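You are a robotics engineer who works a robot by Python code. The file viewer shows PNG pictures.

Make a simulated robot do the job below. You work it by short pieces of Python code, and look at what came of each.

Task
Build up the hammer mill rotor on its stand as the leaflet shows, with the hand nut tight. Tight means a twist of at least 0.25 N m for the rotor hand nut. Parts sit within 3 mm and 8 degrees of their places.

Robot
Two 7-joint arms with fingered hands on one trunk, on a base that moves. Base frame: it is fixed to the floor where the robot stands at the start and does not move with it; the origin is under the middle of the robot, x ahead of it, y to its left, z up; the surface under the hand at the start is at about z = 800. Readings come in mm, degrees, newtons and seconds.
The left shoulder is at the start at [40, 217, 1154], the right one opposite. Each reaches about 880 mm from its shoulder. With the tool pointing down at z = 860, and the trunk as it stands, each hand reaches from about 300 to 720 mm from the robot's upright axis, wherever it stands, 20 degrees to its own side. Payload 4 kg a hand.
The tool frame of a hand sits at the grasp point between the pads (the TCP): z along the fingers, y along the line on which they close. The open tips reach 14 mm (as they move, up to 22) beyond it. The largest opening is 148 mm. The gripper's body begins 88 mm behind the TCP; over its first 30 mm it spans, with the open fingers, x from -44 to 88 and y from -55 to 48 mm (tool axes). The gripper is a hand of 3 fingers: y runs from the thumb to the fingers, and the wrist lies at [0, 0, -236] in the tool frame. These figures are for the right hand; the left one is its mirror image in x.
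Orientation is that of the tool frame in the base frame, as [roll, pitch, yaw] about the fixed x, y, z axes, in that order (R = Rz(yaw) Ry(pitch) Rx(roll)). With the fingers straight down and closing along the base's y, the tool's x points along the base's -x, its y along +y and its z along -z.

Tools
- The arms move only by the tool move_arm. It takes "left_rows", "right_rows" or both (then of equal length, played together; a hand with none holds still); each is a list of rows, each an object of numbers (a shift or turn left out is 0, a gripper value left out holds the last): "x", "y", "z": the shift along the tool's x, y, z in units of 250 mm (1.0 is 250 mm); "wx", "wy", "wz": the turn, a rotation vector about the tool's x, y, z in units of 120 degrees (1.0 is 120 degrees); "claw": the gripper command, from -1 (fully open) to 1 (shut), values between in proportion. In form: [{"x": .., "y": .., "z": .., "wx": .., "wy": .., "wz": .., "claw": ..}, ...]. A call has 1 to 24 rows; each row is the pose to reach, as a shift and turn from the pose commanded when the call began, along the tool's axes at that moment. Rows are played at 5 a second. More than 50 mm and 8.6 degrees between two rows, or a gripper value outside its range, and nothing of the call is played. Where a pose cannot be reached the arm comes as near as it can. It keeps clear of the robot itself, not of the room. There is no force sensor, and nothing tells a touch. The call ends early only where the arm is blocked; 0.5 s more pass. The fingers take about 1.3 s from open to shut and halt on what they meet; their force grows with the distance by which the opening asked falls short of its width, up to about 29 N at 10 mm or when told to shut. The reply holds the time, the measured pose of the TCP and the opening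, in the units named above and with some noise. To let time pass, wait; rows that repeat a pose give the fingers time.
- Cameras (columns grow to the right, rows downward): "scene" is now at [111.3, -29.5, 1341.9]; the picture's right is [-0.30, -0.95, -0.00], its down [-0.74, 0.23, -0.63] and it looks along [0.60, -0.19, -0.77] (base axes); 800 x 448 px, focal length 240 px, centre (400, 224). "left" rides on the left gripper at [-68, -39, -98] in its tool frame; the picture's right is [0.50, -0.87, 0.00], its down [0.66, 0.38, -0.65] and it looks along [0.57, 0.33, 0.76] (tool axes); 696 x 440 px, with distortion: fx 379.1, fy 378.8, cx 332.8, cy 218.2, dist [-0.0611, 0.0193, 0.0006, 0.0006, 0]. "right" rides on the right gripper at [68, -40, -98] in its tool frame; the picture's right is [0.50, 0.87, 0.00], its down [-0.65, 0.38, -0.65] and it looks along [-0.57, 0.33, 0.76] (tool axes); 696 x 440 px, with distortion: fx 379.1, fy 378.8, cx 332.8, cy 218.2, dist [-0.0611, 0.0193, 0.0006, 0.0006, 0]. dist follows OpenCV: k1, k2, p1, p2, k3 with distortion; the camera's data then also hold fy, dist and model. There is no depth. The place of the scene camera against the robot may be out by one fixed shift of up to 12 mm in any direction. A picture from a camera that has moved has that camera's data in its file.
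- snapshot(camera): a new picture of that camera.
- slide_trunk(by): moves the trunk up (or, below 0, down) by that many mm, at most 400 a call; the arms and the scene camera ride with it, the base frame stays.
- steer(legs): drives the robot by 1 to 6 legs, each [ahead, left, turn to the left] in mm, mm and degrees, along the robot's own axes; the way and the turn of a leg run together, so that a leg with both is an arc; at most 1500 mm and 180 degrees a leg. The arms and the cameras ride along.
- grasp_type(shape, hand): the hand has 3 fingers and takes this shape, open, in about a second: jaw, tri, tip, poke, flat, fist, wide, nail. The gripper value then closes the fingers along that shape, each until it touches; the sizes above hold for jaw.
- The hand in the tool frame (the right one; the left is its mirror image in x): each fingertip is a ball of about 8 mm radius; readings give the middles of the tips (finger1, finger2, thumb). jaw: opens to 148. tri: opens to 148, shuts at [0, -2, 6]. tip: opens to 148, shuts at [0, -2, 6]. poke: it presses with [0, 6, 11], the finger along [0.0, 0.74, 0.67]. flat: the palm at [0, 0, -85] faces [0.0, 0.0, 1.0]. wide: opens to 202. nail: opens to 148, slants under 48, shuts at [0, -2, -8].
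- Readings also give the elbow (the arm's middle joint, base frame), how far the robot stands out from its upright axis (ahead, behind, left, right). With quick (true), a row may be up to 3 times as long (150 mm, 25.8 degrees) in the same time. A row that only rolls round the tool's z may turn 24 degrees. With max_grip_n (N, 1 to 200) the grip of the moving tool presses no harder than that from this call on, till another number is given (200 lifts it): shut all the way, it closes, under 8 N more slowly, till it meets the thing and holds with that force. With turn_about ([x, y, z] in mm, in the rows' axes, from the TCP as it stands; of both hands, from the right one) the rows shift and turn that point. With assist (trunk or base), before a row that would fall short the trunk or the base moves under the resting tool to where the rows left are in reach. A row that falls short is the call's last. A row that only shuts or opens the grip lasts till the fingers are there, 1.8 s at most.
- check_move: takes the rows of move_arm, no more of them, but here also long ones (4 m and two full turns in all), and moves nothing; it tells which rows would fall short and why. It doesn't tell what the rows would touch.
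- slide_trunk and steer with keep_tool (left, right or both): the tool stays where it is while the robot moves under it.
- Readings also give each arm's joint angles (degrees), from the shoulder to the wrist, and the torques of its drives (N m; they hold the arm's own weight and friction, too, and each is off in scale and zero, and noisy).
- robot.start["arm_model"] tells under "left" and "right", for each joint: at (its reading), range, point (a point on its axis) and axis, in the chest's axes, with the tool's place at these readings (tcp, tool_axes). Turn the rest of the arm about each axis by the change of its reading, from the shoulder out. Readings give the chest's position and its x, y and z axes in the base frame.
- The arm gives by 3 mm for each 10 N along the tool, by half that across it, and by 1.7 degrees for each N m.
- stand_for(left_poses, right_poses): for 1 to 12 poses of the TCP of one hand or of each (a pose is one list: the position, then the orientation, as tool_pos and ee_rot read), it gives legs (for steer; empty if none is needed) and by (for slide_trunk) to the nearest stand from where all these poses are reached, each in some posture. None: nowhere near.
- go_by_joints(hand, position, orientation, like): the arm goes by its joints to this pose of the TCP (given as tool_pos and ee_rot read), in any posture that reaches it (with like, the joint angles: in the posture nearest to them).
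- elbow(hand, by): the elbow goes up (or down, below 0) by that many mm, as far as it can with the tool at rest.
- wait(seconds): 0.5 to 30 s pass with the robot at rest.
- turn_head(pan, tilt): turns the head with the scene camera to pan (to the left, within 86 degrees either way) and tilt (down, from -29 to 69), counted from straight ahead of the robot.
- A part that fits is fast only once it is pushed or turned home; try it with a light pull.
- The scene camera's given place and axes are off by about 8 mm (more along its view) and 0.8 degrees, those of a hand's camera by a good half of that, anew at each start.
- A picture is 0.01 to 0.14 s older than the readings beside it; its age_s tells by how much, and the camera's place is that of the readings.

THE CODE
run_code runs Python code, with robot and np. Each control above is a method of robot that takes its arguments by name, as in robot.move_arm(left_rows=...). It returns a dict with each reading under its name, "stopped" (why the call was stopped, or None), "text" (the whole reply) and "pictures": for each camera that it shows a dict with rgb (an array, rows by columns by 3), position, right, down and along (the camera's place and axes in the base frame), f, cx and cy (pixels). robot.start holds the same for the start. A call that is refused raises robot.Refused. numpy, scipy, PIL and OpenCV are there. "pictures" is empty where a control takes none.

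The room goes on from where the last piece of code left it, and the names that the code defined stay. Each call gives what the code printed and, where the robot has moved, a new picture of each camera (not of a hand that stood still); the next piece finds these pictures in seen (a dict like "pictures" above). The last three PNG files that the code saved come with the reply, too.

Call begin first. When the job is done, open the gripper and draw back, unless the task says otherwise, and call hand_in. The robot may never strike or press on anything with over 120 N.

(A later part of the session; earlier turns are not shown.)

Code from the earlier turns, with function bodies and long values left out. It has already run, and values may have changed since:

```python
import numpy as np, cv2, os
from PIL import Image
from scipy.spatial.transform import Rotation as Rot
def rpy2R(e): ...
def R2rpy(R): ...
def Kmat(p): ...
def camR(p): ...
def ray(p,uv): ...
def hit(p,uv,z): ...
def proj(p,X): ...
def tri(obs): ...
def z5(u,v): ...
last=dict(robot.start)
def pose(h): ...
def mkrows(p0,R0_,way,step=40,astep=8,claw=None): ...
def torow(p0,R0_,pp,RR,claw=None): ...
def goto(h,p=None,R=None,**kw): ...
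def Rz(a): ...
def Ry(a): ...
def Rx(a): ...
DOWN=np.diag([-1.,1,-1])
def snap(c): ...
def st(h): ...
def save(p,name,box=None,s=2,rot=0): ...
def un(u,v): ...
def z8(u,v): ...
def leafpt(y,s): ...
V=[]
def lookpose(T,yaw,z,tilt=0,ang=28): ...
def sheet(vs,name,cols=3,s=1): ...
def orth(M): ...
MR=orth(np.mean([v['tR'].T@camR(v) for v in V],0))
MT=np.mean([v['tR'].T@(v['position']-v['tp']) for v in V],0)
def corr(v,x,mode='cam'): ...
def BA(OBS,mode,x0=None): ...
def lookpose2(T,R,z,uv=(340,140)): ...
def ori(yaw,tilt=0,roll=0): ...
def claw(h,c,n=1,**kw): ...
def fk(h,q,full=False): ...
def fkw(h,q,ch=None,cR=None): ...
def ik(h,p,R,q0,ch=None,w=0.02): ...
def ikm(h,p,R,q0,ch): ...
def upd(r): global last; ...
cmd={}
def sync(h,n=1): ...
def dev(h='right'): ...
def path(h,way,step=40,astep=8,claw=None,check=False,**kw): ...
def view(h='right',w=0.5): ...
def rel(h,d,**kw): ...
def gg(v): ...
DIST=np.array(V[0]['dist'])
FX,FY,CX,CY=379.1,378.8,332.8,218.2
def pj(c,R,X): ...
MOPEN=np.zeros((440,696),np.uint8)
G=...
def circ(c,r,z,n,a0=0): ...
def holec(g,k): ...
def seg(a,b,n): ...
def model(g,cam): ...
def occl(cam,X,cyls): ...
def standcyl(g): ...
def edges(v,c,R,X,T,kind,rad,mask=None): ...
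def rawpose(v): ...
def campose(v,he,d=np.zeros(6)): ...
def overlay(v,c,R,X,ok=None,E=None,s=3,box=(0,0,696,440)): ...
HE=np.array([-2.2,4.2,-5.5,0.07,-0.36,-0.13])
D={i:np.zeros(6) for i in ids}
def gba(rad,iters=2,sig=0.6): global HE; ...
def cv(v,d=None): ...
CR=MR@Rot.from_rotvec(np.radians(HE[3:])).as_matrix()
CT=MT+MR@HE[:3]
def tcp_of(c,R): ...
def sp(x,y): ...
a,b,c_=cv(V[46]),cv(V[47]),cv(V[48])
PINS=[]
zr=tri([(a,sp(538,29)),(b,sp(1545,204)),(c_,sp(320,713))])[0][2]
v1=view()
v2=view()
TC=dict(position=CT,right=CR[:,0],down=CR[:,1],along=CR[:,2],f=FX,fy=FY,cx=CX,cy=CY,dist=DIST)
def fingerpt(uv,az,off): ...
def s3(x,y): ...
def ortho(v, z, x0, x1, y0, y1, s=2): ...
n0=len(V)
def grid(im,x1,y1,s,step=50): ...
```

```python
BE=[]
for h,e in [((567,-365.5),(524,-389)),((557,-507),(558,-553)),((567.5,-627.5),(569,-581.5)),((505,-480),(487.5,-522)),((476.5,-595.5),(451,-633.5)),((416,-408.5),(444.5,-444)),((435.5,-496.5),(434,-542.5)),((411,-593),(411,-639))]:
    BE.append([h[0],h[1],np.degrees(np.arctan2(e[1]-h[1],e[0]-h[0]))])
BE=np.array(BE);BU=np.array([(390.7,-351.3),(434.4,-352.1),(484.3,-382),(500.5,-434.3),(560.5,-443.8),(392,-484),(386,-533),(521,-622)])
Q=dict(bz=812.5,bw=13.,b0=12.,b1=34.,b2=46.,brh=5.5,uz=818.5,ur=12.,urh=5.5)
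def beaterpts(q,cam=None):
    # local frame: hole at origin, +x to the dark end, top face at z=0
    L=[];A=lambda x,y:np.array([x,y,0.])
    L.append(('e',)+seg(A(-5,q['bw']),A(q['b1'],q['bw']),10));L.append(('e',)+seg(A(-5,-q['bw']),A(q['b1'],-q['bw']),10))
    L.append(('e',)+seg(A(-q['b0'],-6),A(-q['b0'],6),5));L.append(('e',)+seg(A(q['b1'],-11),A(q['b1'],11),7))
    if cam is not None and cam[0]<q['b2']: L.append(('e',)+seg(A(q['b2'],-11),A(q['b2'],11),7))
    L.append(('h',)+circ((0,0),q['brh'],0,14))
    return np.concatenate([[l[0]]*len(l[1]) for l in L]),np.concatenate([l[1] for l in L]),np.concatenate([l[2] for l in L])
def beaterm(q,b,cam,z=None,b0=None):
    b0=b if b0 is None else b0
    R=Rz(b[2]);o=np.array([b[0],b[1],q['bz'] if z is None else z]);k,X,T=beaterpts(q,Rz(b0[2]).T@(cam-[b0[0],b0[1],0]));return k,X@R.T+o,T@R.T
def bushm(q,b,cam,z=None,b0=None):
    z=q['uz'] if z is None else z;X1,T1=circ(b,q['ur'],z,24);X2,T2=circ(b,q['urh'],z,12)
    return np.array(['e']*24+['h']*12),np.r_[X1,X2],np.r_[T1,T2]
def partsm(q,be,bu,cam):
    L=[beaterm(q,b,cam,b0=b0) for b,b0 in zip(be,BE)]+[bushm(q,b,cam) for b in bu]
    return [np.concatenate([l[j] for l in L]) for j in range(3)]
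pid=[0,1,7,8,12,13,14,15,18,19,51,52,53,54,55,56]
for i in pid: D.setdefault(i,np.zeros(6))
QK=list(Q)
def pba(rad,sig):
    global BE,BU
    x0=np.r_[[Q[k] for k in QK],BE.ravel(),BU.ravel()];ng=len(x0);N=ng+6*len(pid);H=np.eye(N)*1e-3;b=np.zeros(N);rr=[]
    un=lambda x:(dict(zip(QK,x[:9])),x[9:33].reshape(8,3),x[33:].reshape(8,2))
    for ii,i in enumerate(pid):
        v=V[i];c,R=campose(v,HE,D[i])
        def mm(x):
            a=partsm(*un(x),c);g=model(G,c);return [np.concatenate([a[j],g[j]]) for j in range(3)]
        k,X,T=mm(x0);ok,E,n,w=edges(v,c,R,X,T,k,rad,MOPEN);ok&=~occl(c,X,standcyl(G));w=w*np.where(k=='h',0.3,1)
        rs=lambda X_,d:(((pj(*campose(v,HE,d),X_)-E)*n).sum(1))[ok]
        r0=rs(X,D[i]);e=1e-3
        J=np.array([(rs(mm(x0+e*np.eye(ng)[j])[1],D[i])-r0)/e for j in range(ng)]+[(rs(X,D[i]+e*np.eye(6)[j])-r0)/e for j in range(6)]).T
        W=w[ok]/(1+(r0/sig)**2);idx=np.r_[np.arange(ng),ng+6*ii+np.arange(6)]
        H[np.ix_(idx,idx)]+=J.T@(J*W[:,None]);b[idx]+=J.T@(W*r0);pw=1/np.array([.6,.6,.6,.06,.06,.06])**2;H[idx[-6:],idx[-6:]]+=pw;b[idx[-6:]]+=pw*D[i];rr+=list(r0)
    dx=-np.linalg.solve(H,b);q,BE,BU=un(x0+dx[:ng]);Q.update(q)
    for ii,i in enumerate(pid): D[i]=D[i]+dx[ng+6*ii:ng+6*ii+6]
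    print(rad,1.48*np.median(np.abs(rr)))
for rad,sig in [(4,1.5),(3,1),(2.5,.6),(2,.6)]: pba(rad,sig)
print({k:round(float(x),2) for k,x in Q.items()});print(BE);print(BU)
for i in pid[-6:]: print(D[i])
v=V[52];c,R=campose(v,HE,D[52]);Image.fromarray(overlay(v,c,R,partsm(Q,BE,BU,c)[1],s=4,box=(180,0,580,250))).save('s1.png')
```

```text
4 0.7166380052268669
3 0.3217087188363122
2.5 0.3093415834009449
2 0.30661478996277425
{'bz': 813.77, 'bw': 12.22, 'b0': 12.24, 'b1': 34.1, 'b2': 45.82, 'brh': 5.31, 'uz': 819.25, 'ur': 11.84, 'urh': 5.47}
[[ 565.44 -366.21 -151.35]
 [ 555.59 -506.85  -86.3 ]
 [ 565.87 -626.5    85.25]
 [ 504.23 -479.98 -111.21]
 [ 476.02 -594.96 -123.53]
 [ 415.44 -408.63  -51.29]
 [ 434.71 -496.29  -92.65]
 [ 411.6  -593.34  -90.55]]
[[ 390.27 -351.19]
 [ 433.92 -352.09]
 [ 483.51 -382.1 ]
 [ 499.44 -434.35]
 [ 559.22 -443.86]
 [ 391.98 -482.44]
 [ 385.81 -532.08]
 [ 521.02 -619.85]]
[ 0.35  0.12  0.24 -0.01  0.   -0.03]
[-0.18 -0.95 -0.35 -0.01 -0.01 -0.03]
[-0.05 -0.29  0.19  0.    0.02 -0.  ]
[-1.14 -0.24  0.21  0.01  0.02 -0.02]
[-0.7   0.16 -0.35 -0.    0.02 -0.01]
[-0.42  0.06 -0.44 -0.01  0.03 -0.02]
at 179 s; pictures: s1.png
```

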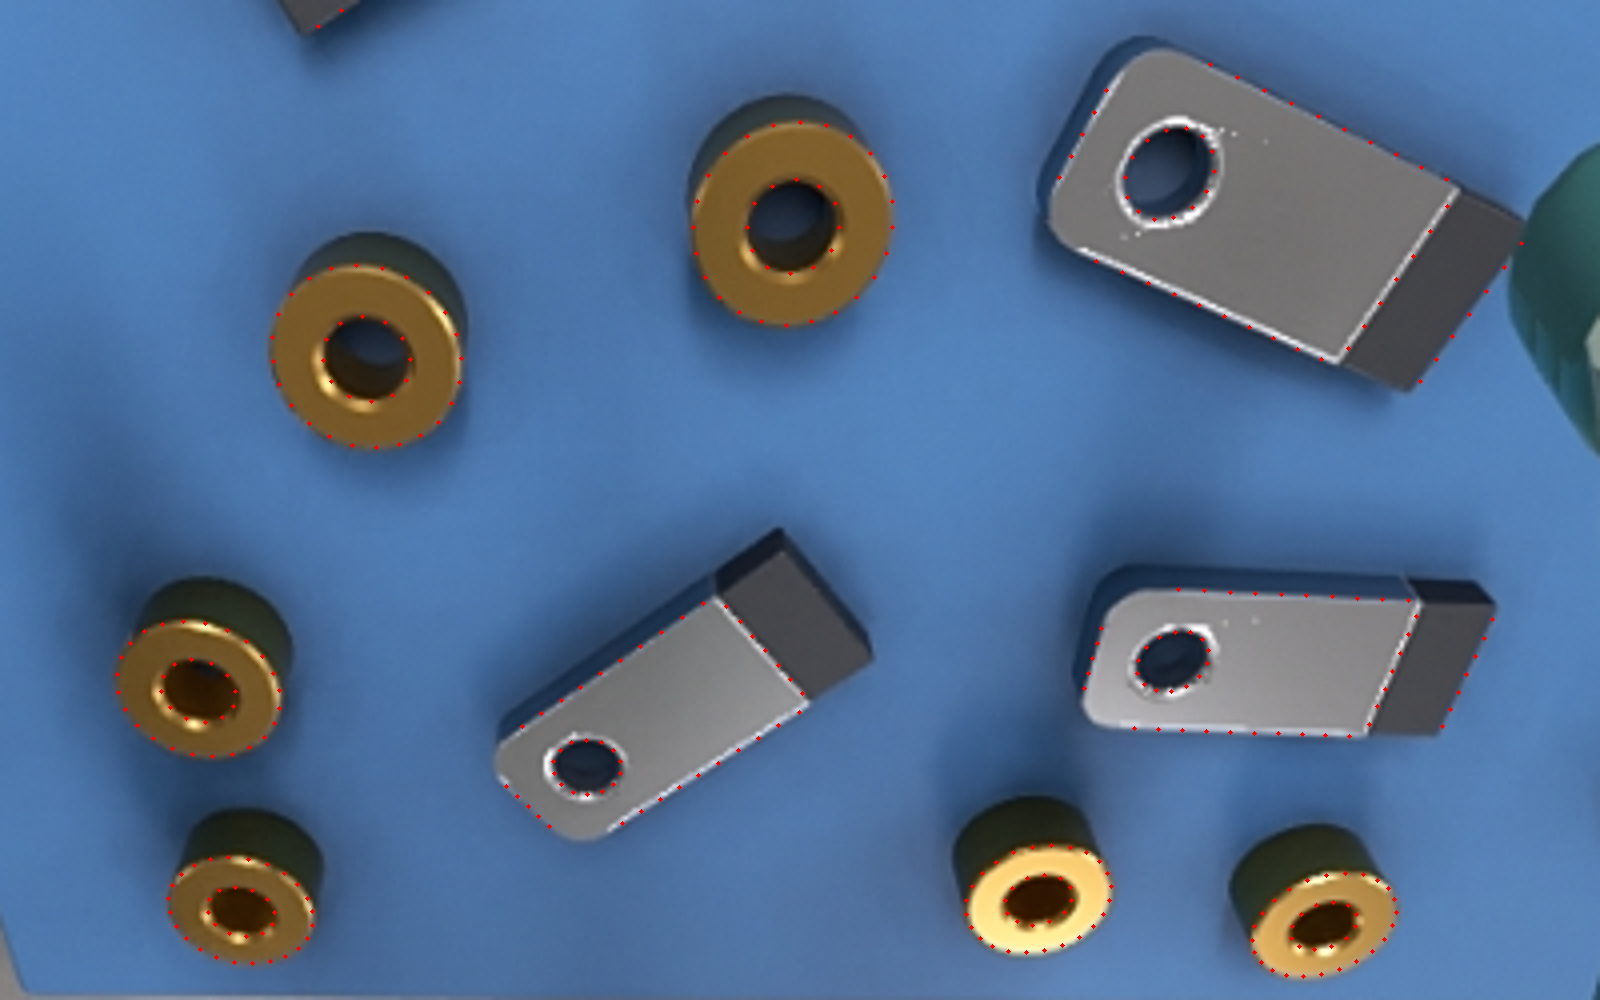

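```python
def fingercaps(tips):
    caps=[]
    for t in tips:
        r=np.hypot(t[0],t[1]);e=np.array([t[0],t[1],0])/r;Z=np.array([0,0,1.])
        if t[2]<-2: d=e*(r+21)-16*Z;m=e*(0.7*r+44)-46*Z
        else: d=e*(r+15-max(0,r-20)*0.2)-(12+max(0,r-20)*0.12)*Z;m=e*(0.6*r+38)-43*Z
        caps+=[(np.array(t),d,9.),(d,m,11.),(m,e*36-100*Z,13.)]
    return caps
def handmask(v,extra=(),grow=4):
    if v['open']>120: return MOPEN
    M=np.zeros((440,696),np.uint8)
    for a,b,r in list(fingercaps(v['tips']))+list(extra):
        for t in np.linspace(0,1,16):
            P=a+(b-a)*t;dz=(P-CT)@CR[:,2]
            if dz<15: continue
            uv=pj(CT,CR,P[None])[0];dist=np.linalg.norm(P-CT)
            if np.abs(uv).max()<3000: cv2.circle(M,(int(uv[0]),int(uv[1])),int(FX*(r+grow)/dz*np.sqrt(dist/dz)),1,-1)
    M[415:]=1
    return M
EXTRA_CYL=[];MATPARTS=dict(be=list(range(8)),bu=list(range(8)))
def scenem(cam):
    L=[model(G,cam)]+[beaterm(Q,BE[i],cam) for i in MATPARTS['be']]+[bushm(Q,BU[i],cam) for i in MATPARTS['bu']]
    return [np.concatenate([l[j] for l in L]) for j in range(3)]
SKIP=set()
def loc(v,extra=(),show=None,modelf=None,sp_=0.6,cyl=None):
    d=np.zeros(6);M=handmask(v,extra);c,R=campose(v,HE,d)
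    k,X,T=(modelf or scenem)(c);vis=~occl(c,X,standcyl(G)+EXTRA_CYL if cyl is None else cyl)&~np.isin(k,list(SKIP))
    dist=np.median(np.linalg.norm(X-c,axis=1));pw=1/np.array([sp_,sp_,sp_,.06,.06,.06])**2
    for rad,sig in [(5,2.),(4,1.2),(3,.8),(2.5,.7)]:
        c,R=campose(v,HE,d);ok,E,n,w=edges(v,c,R,X,T,k,rad,M);ok&=vis;w=w*np.where(k=='h',0.3,1)
        for _ in range(2):
            rs=lambda dd:(((pj(*campose(v,HE,dd),X[ok])-E[ok])*n[ok]).sum(1))
            r0=rs(d);J=np.array([(rs(d+1e-3*np.eye(6)[j])-r0)/1e-3 for j in range(6)]).T;W=w[ok]/(1+(r0/sig)**2)
            H=J.T@(J*W[:,None])+np.diag(pw);d=d-np.linalg.solve(H,J.T@(W*r0)+pw*d)
    D[v['id']]=d;c,R=campose(v,HE,d);v['ep'],v['eR']=tcp_of(c,R);v['c'],v['R']=c,R
    v['q_']=(int(ok.sum()),round(float(1.48*np.median(np.abs(rs(d)))),2) if ok.any() else None,np.sqrt(np.diag(np.linalg.inv(H)))[:3].round(2).tolist())
    if show:
        im=overlay(v,c,R,X,ok,E,s=2);cs,_=cv2.findContours(cv2.resize(M,None,fx=2,fy=2),cv2.RETR_LIST,cv2.CHAIN_APPROX_NONE);cv2.drawContours(im,cs,-1,(255,255,0),1);Image.fromarray(im).save(show)
    return v
def fix(extra=(),**kw):
    v=loc(view(),extra,**kw);cmd['right']=(v['ep'].copy(),v['eR'].copy());return v
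def yawof(R): 
    d=R@np.array([-0.866,0.5,0]);return np.degrees(np.arctan2(d[1],d[0]))-30
def setopen(o,n=1,**kw): return claw('right',1-o/74.,n,**kw)
v=fix();print(v['q_'],D[v['id']],v['ep'])
path('right',[([450,-380,1000],ori(30)),([420,-100,1000],ori(60)),([403.6,37.2,950],ori(90))])
setopen(26)
v=fix();goto('right',[403.6,37.2,900],ori(90));v=fix(show='s1.png');print(v['q_'],v['ep'],v['open'],v['q'])
```

```text
(337, 0.33, [0.2, 0.21, 0.18]) [-0.44  0.07 -0.42 -0.01  0.03 -0.01] [ 474.45 -409.73  918.76]
(0, None, [0.6, 0.6, 0.6]) [404.19  37.68 900.43] 25.6 [  88.9    8.5  -97.9  105.5 -123.9   99.4   67. ]
at 189 s; pictures: scene, right, s1.png
```

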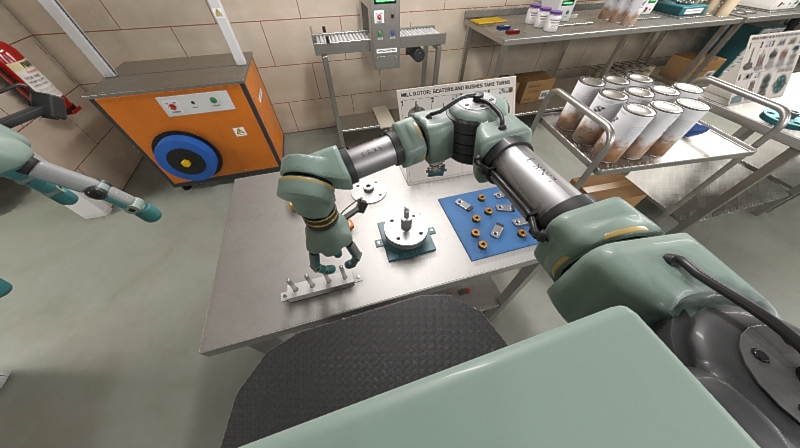

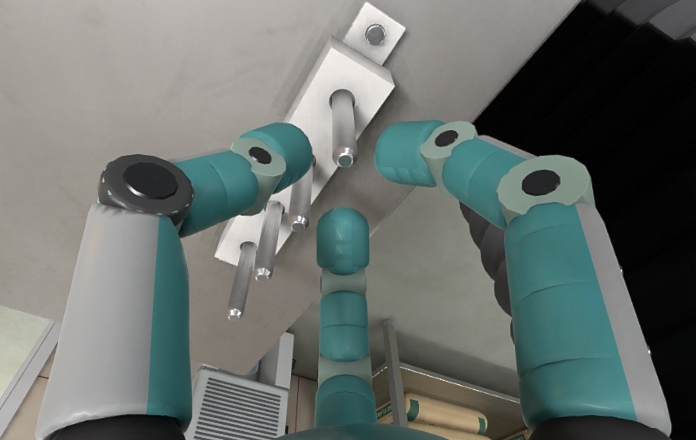

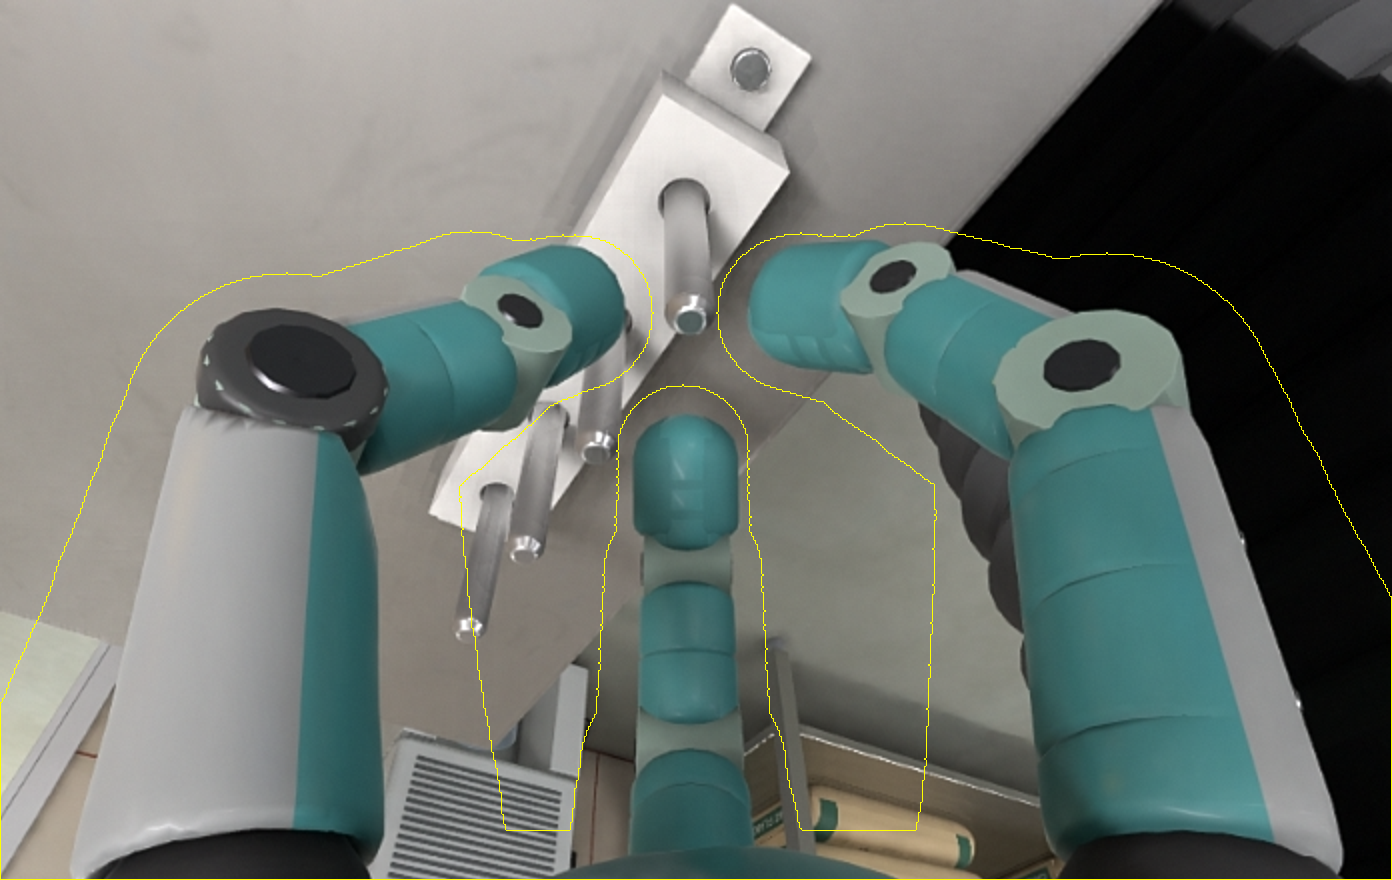

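```python
PQ=dict(r=4.4,rt=2.6,ch=4.)
def pinm(top,lean,cam,s0=6,s1=50,n=14,q=None,topc=True):
    q=q or PQ;top=np.array(top,float);ax=np.array([lean[0],lean[1],1.]);ax/=np.linalg.norm(ax)
    s=np.linspace(s0,s1,n)[:,None];C=top-ax*s;d=cam-top;d=d-ax*(d@ax);dn=np.linalg.norm(d);d/=dn;e=np.cross(ax,d)
    ca=q['r']/dn;sa=np.sqrt(1-ca*ca)
    X=[C+q['r']*(ca*d+sa*e),C+q['r']*(ca*d-sa*e)];T=[np.tile(ax,(n,1))]*2;k=['ps']*(2*n)
    if topc:
        X1,T1=circ(top,q['rt'],top[2],16);X.append(X1);T=T+[T1];k+=['pt']*16
    return np.array(k),np.concatenate(X),np.concatenate(T)
def fitmodel(views,mf,x0,prior,masks=None,sched=((4,1.5),(3,1.),(2.5,.7),(2,.6)),free=True,visf=None,sp_=0.6):
    # joint fit of model parameters x (prior sd) and per-view pose corrections
    x=np.array(x0,float);x0=x.copy();ng=len(x);nv=len(views);ds=[np.array(D.get(v['id'],np.zeros(6))) for v in views];pw=1/np.array([sp_,sp_,sp_,.06,.06,.06])**2
    for rad,sig in sched:
        N=ng+6*nv;H=np.zeros((N,N));b=np.zeros(N);H[range(ng),range(ng)]+=1/np.array(prior,float)**2;b[:ng]+=(x-x0)/np.array(prior,float)**2;rr=[]
        for ii,v in enumerate(views):
            c,R=campose(v,HE,ds[ii]);k,X,T=mf(x,c);ok,E,n,w=edges(v,c,R,X,T,k,rad,masks[ii] if masks else handmask(v))
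            if visf: ok&=visf(c,X,k)
            rs=lambda X_,d:(((pj(*campose(v,HE,d),X_)-E)*n).sum(1))[ok]
            r0=rs(X,ds[ii]);e=1e-3
            J=np.array([(rs(mf(x+e*np.eye(ng)[j],c)[1],ds[ii])-r0)/e for j in range(ng)]+[(rs(X,ds[ii]+e*np.eye(6)[j])-r0)/e*free for j in range(6)]).T
            W=w[ok]/(1+(r0/sig)**2);idx=np.r_[np.arange(ng),ng+6*ii+np.arange(6)]
            H[np.ix_(idx,idx)]+=J.T@(J*W[:,None]);b[idx]+=J.T@(W*r0);H[idx[-6:],idx[-6:]]+=pw;b[idx[-6:]]+=pw*ds[ii]*free;rr+=list(r0);v['dbg']=(c,R,X,ok,E)
        dx=-np.linalg.solve(H,b);x=x+dx[:ng];ds=[d+dx[ng+6*i:ng+6*i+6] for i,d in enumerate(ds)]
    return x,ds,(len(rr),round(float(1.48*np.median(np.abs(rr))),2) if rr else None),np.sqrt(np.diag(np.linalg.inv(H)))[:ng]
def cat(L): return [np.concatenate([l[j] for l in L]) for j in range(3)]
def mf(x,c):
    q=dict(r=x[0],rt=x[1]);return cat([pinm([x[3+4*i],x[4+4*i],x[2]],x[5+4*i:7+4*i]/100,c,q=q) for i in range(4)])
x0=np.r_[4.4,2.6,877.6,np.concatenate([[p[0],p[1],0,0] for p in PINS])]
vs=[V[46],V[47],V[48],V[49],V[-1]]
x,ds,qq,sd=fitmodel(vs,mf,x0,np.r_[1,1,2,[2,2,2,2]*4])
print(x[:3],x[3:].reshape(4,4),qq,np.array(ds))
PQ.update(r=x[0],rt=x[1]);RP=[(np.array([x[3+4*i],x[4+4*i],x[2]]),x[5+4*i:7+4*i]/100) for i in range(4)]
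Image.fromarray(overlay(V[-1],*V[-1]['dbg'],s=4,box=(200,60,420,340))).save('s1.png')
```

```text
[  4.98   2.64 878.67] [[403.06  37.56  -1.04   0.23]
 [404.    77.46  -0.72   0.32]
 [404.85 117.28  -0.44   0.12]
 [405.7  156.93  -0.33  -0.42]] (751, 0.38) [[-0.37 -0.06 -0.01 -0.01  0.02  0.01]
 [ 0.22 -0.02  0.16 -0.   -0.   -0.  ]
 [-0.28  0.32  0.13  0.01  0.01  0.01]
 [ 0.52 -0.02 -0.34 -0.01 -0.02 -0.01]
 [ 0.06 -0.35 -0.04 -0.01 -0.01 -0.01]]
at 189 s; pictures: s1.png
```

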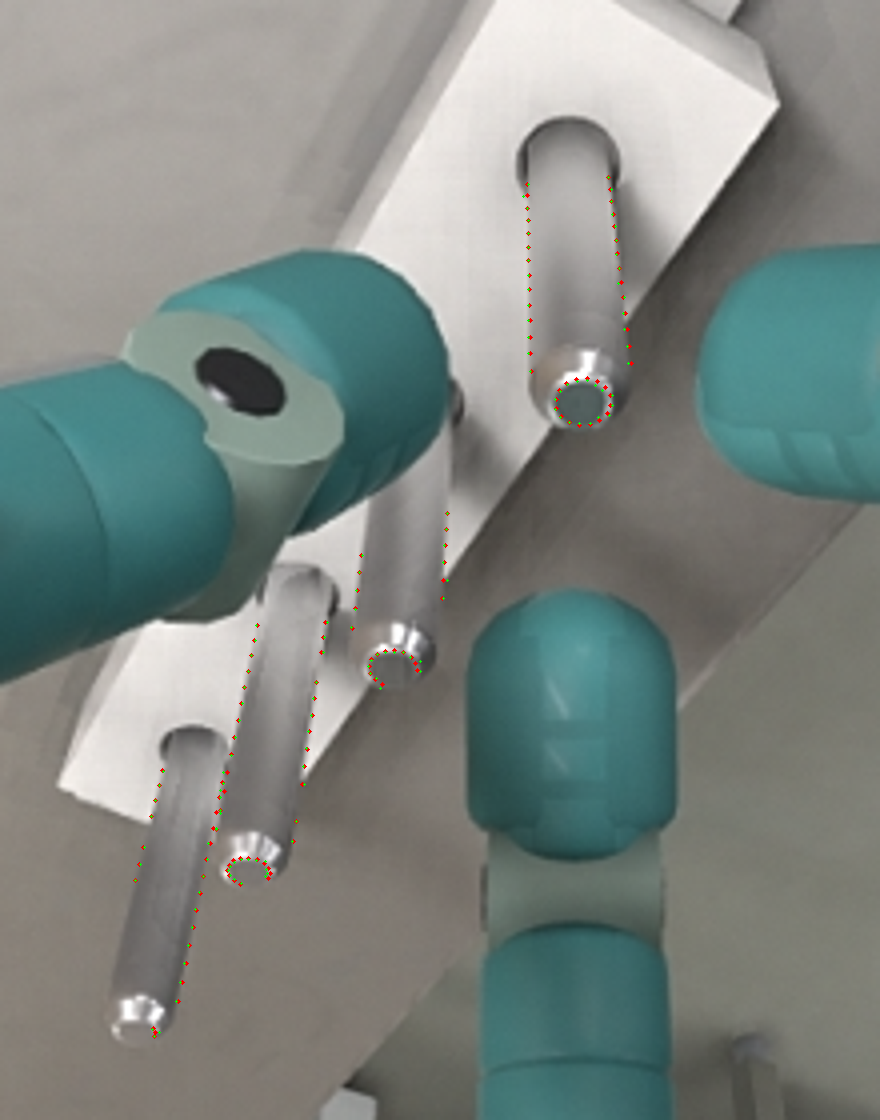

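```python
RACK=[0,1,2,3];SP={}
def scenem(cam):
    L=[model(G,cam)]+[beaterm(Q,BE[i],cam) for i in MATPARTS['be']]+[bushm(Q,BU[i],cam) for i in MATPARTS['bu']]+[pinm(RP[i][0],RP[i][1],cam) for i in RACK]
    return cat(L)
def servo(p,R,tol=0.5,n=4,extra=(),ztol=1.0,verbose=True,**kw):
    p=np.array(p,float)
    for i in range(n+1):
        v=fix(extra,**kw);e=p-v['ep'];ea=np.degrees(Rot.from_matrix(R@v['eR'].T).as_rotvec())
        if (np.hypot(*e[:2])<tol and abs(e[2])<ztol and np.abs(ea).max()<0.4) or i==n: break
        goto('right',p,R)
    if verbose: print('servo',i,'err',e,ea,v['q_'])
    return v
P=RP[0][0];R=ori(90)
servo([P[0],P[1],890],R)
goto('right',[P[0],P[1],869],R,step=8);v=servo([P[0],P[1],869],R);a=v
claw('right',1,2,max_grip_n=10);v=fix();print(v['open'],v['tips'],v['ep'],v['q_'])
sheet([a['rgb'][60:300,220:470],v['rgb'][60:300,220:470]],'s1.png',cols=2,s=3)
```

```text
servo 3 err [ 0.09 -0.04 -0.45] [-0.16 -0.14 -0.2 ] (121, 0.35, [0.21, 0.25, 0.33])
servo 1 err [-0.   -0.09  0.38] [0.09 0.14 0.24] (117, 0.39, [0.22, 0.31, 0.3])
5.6 [[11.   5.7  6.1]
 [-7.3  5.6  6.5]
 [ 0.1 -9.7  5.5]] [403.09  37.59 868.52] (42, 0.32, [0.24, 0.44, 0.41])
at 198 s; pictures: scene, right, s1.png
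```

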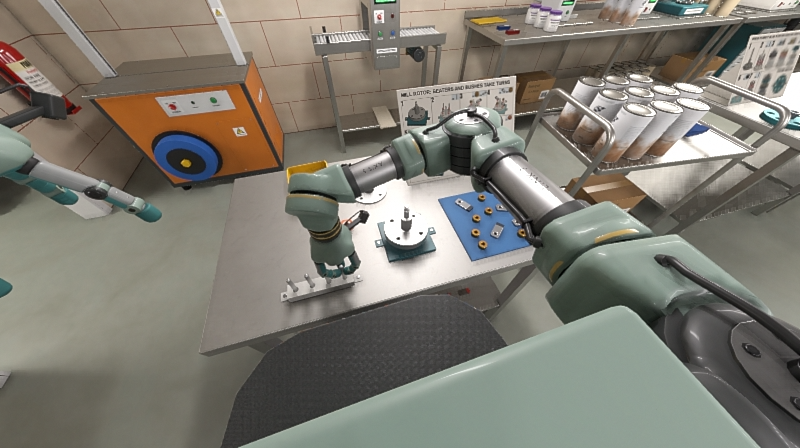

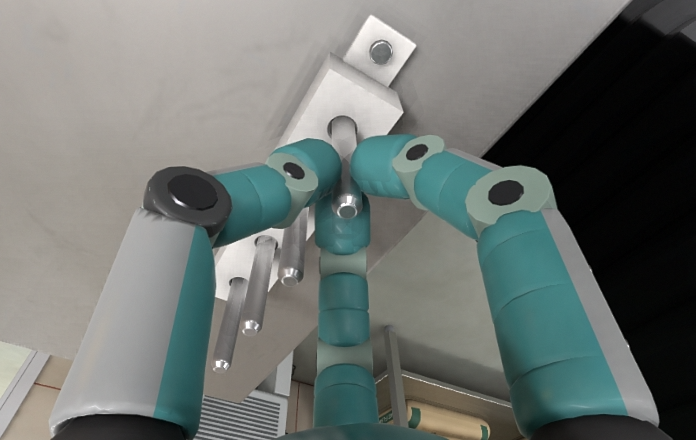

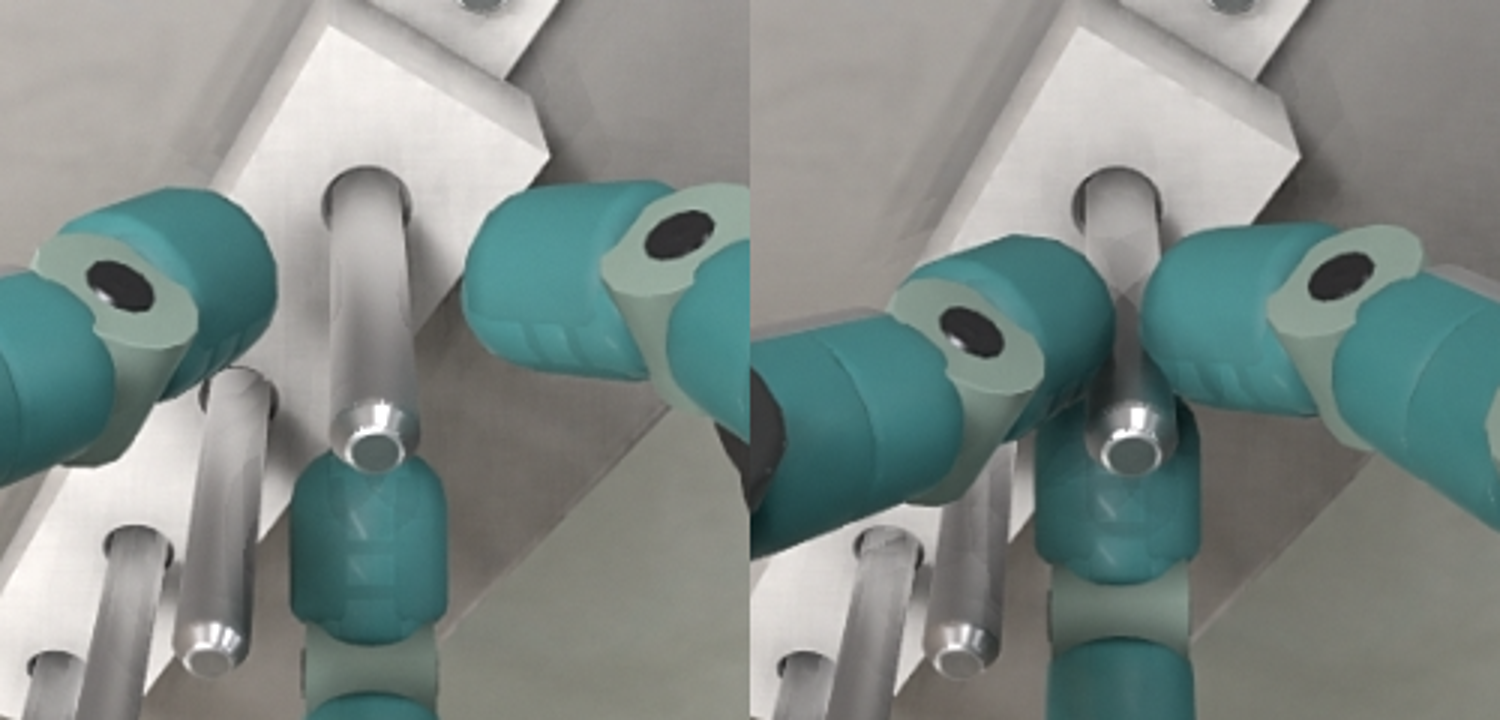

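```python
RACK.remove(0);vg=v
PINX=[(np.array([0,0,-12.]),np.array([0,0,66.]),6.)]
rel('right',[0,0,30],step=6);a=fix(PINX)
rel('right',[0,0,60],step=20);b=fix(PINX);print(b['open'],b['tips'])
path('right',[([420,-40,1010],ori(73.8))]);c_=fix(PINX)
sheet([q['rgb'][60:240,280:410] for q in (vg,a,b,c_)],'s1.png',cols=4,s=3.4)
```

```text
5.6 [[11.   5.7  6.1]
 [-7.3  5.6  6.5]
 [ 0.1 -9.7  5.5]]
at 203 s; pictures: scene, right, s1.png
```

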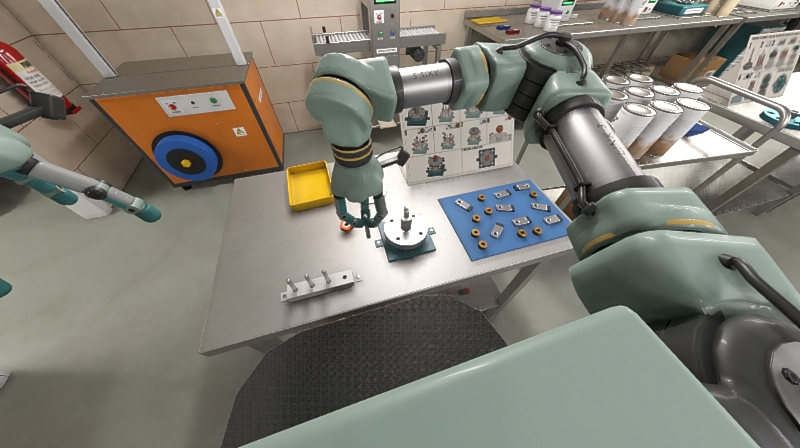

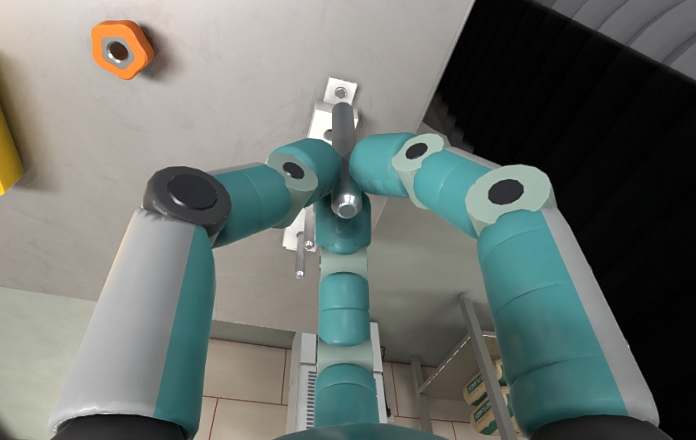

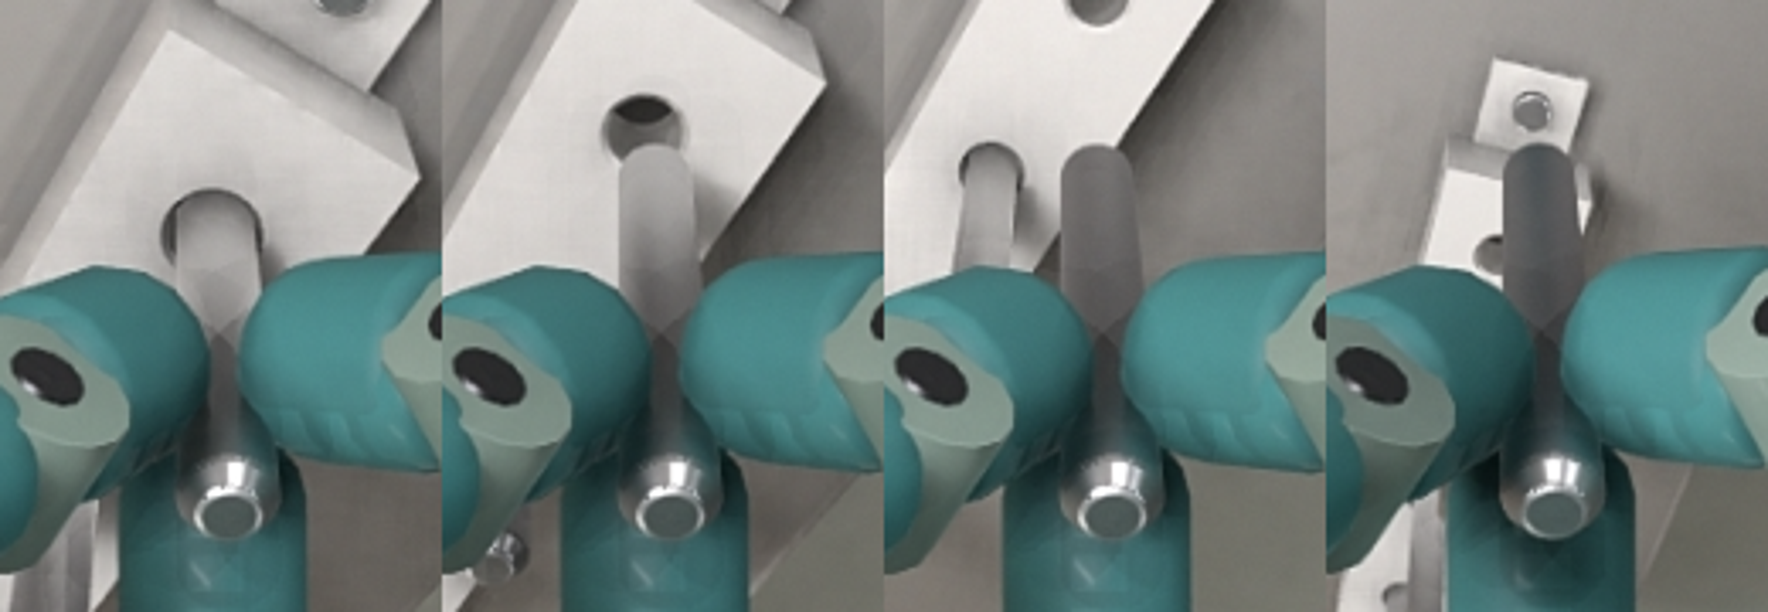

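```python
def hview(v):
    q=dict(v);q['raw']=(DOWN@MT,DOWN@MR);q['id']=-1;return q
def h2w(v,X): return v['ep']+v['eR']@DOWN.T@np.array(X,float)
def pinh(x,c):
    top=np.array(x[:3]);lean=x[3:5]/100;L=x[5]
    a=pinm(top,lean,c,s0=36,s1=L-1,n=12,topc=True);b=pinm(top,lean,c,s0=5,s1=9,n=3,topc=False)
    ax=np.array([lean[0],lean[1],1.]);B=top-ax*L;az=np.arctan2(c[1]-B[1],c[0]-B[0])+np.linspace(-1.2,1.2,11)
    X=B+5*np.c_[np.cos(az),np.sin(az),0*az];T=np.c_[-np.sin(az),np.cos(az),0*az]
    return cat([a,b,(np.array(['pb']*11),X,T)])
Z0=np.zeros((440,696),np.uint8)
def fitpin(vs,z,L=69.,sdL=5,sdlean=0.3):
    hv=[hview(v) for v in vs]
    x,_,qq,sd=fitmodel(hv,pinh,[0.4,0.4,z,0,0,L],[2,2,0.3,sdlean,sdlean,sdL],masks=[Z0]*len(hv),free=False,sched=((6,2),(4,1.5),(3,1.),(2.5,.7),(2,.6)))
    return x,qq,hv
x,qq,hv=fitpin([b,c_],878.67-vg['ep'][2]);print(x,qq)
im1=overlay(hv[1],*hv[1]['dbg'],s=5,box=(280,60,410,240))
tipH=np.array(x[:3])-np.array([x[3]/100,x[4]/100,1])*x[5];print(tipH)
k=2;Hc=holec(G,k);R=ori(73.8)
def tcp_for(Xw,Xh,R): return np.array(Xw,float)-R@DOWN.T@np.array(Xh,float)
path('right',[(tcp_for([Hc[0],Hc[1],950],tipH,R),R)])
goto('right',tcp_for([Hc[0],Hc[1],875],tipH,R),R,step=20)
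v=servo(tcp_for([Hc[0],Hc[1],875],tipH,R),R,extra=PINX,show='s2.png')
Image.fromarray(im1).save('s1.png')
```

```text
[-0.07  0.5  10.17  0.02  0.02 73.72] (102, 0.29)
[ -0.09   0.48 -63.54]
servo 1 err [-0.15 -0.24  1.  ] [-0.06  0.15  0.02] (78, 0.25, [0.23, 0.21, 0.31])
at 207 s; pictures: scene, right, s2.png, s1.png
```

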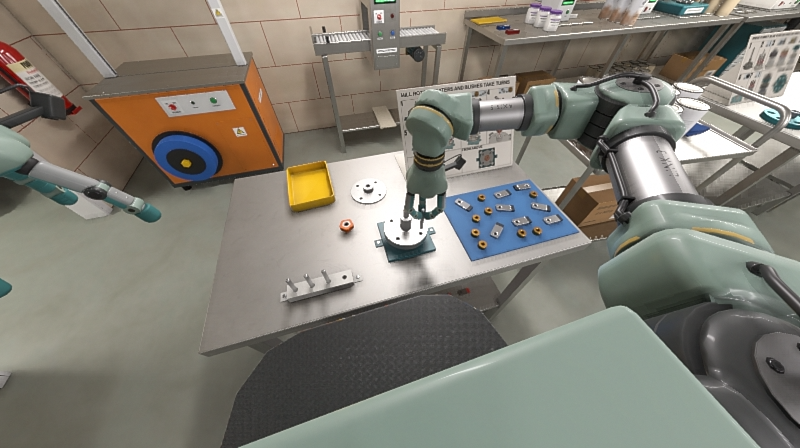

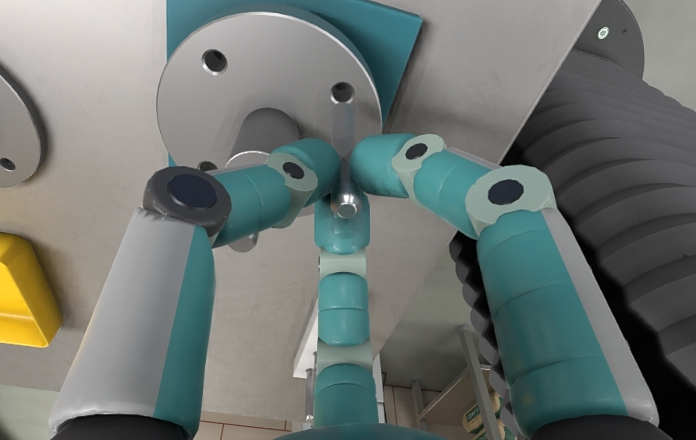

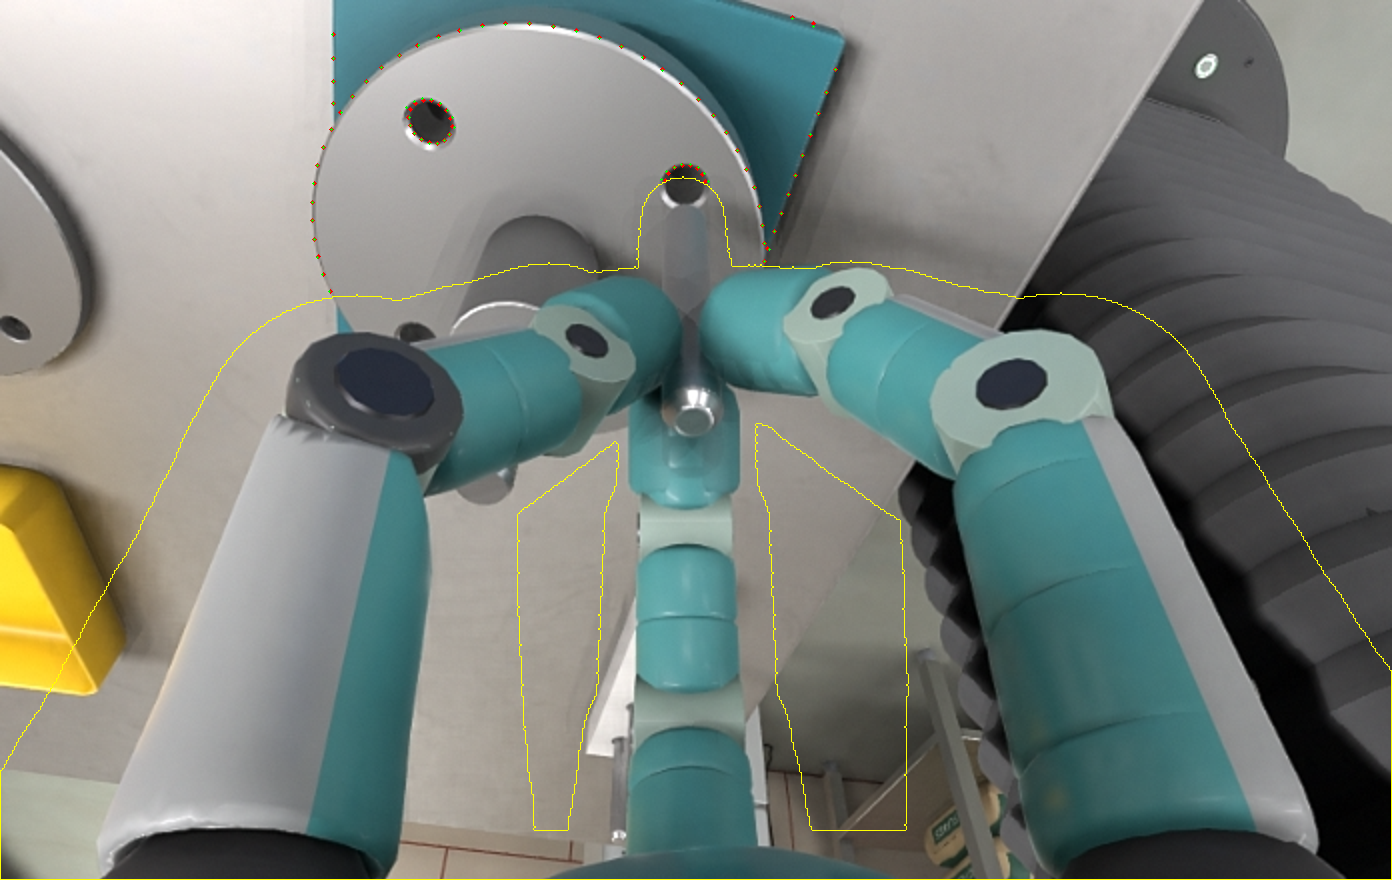

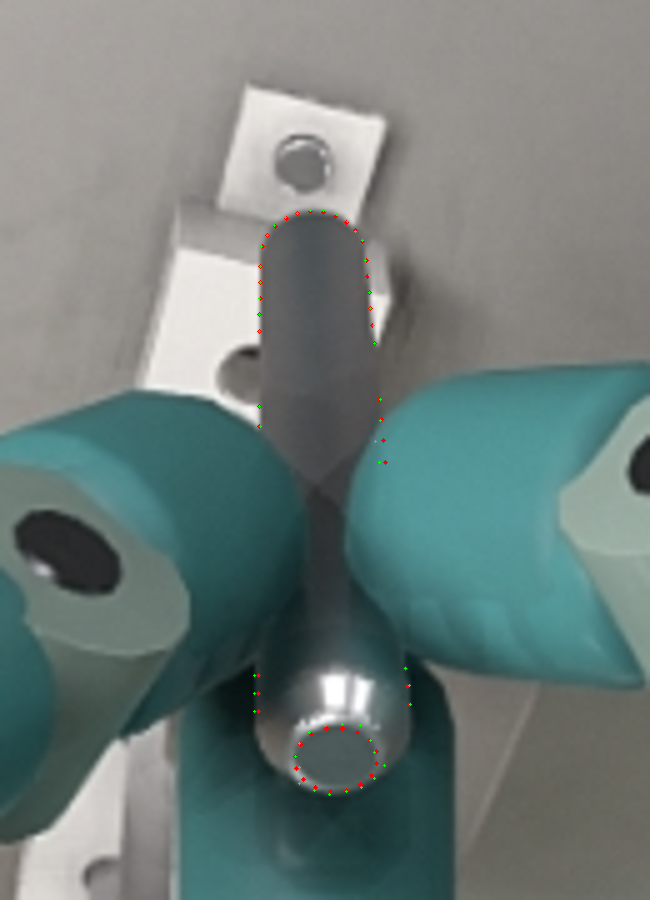

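```python
tz=lambda z:tcp_for([Hc[0],Hc[1],z],tipH,R)
goto('right',tz(858),R,step=8);a=servo(tz(858),R,extra=PINX,tol=0.35)
goto('right',tz(850),R,step=2);b=fix(PINX);print(b['ep']-tz(850),b['tau'])
goto('right',tz(843),R,step=2);c_=fix(PINX);print(c_['ep']-tz(843),c_['tau'])
sheet([q['rgb'][60:240,280:410] for q in (v,a,b,c_)],'s1.png',cols=4,s=3.4)
```

```text
servo 4 err [-0.22 -0.18  0.13] [-0.05  0.17 -0.04] (71, 0.25, [0.22, 0.2, 0.3])
[ 0.01 -1.38 -0.64] [16.32  0.61  6.4  -0.34 -0.15  0.08 -0.04]
[-1.24  1.07  0.98] [16.06 -0.06  6.59  0.49 -0.09  0.02 -0.04]
at 217 s; pictures: scene, right, s1.png
```

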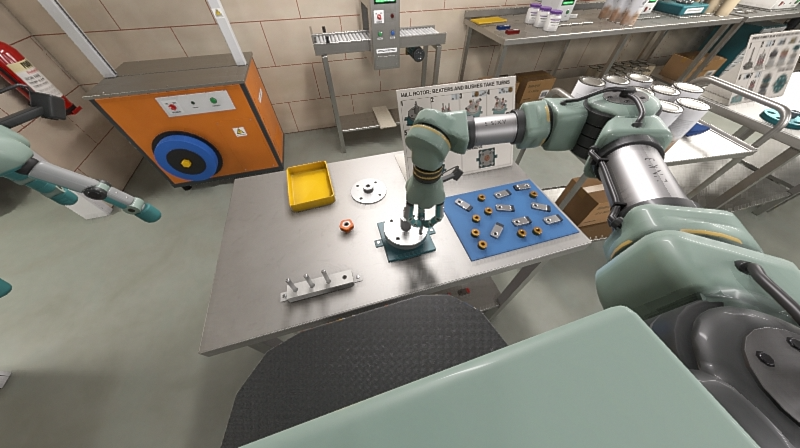

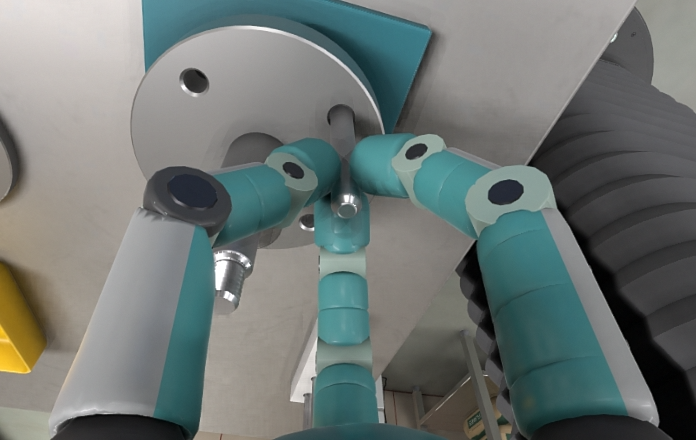

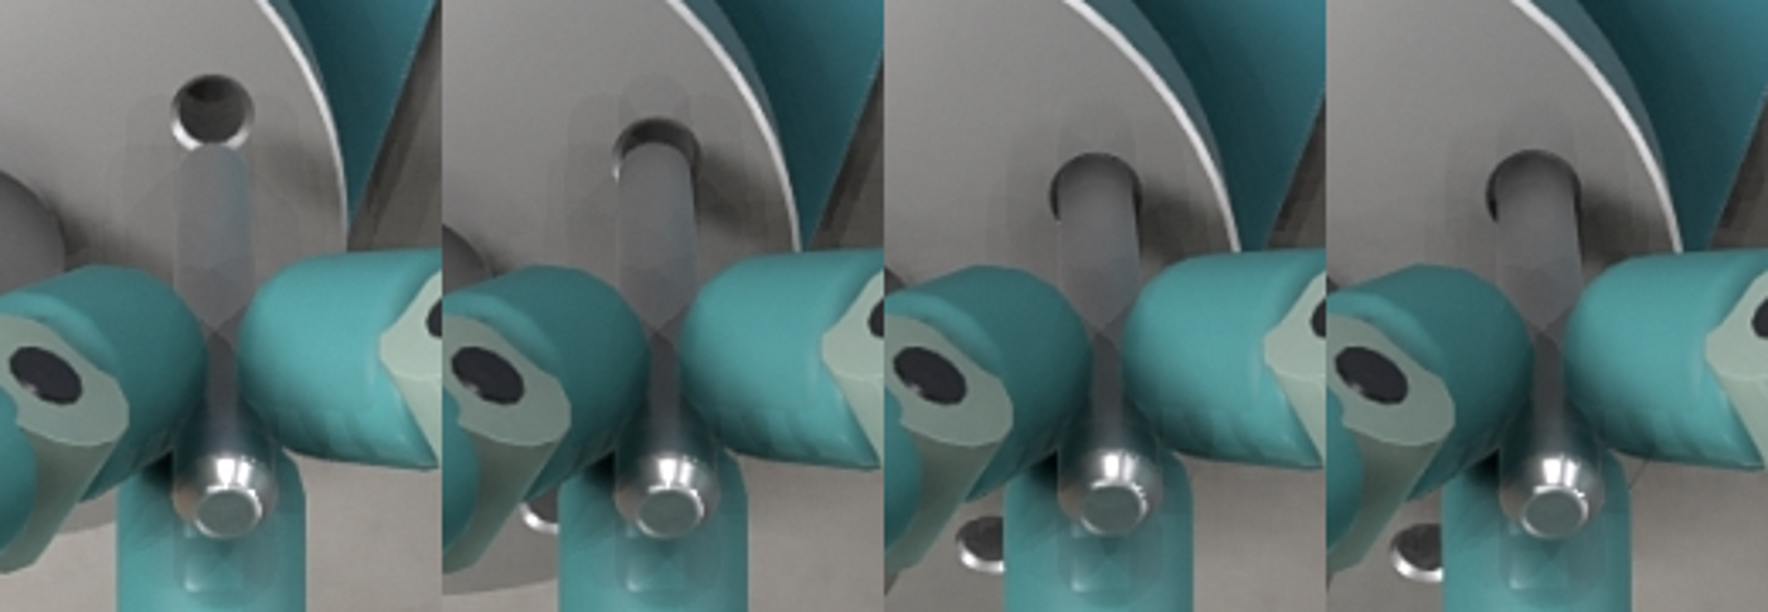

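```python
def pintop(v,x):
    # top flat of the held pin, slid along its axis
    mf=lambda y,c:[q[-16:] for q in pinm([x[0]+y[1]*0.5,x[1]-y[1]*0.866,y[0]],[0,0],c)]
    y,_,qq,_=fitmodel([hview(v)],mf,[x[2],0],[5,2],masks=[Z0],free=False,sched=((5,2),(4,1.5),(3,1.),(2,.6)));return y
ims=[]
for z in (838,835,832,829):
    goto('right',tz(z),R,step=2);v=fix(PINX);y=pintop(v,x);print(z,v['ep']-tz(z),y,'top z',v['ep'][2]+y[0],v['tau'],v['tips'][:,2]);ims.append(v)
    if y[0]-x[2]>1.2 or (v['ep']-tz(z))[2]>2: break
sheet([q['rgb'][60:240,280:410] for q in ims],'s1.png',cols=4,s=3.4)
```

```text
838 [ 0.45  0.28 -0.16] [9.27 0.27] top z 910.6459924483448 [16.11 -0.78  6.46 -0.19 -0.09  0.02 -0.14] [4.9 6.3 5.5]
835 [ 0.78 -0.06  0.06] [9.19 0.12] top z 907.792533257897 [16.3   0.82  6.69  0.09 -0.12  0.11 -0.05] [4.9 6.3 5.5]
832 [-0.38 -0.41  1.29] [9.34 0.04] top z 906.1774271208809 [14.43 -0.06  4.7  -0.42 -0.08  0.21 -0.03] [4.9 6.3 5.5]
829 [0.77 0.32 3.27] [10.55  0.29] top z 906.3639726529565 [12.25 -0.23  3.74 -0.37 -0.29 -0.04 -0.01] [4.9 4.9 4.3]
at 223 s; pictures: scene, right, s1.png
```

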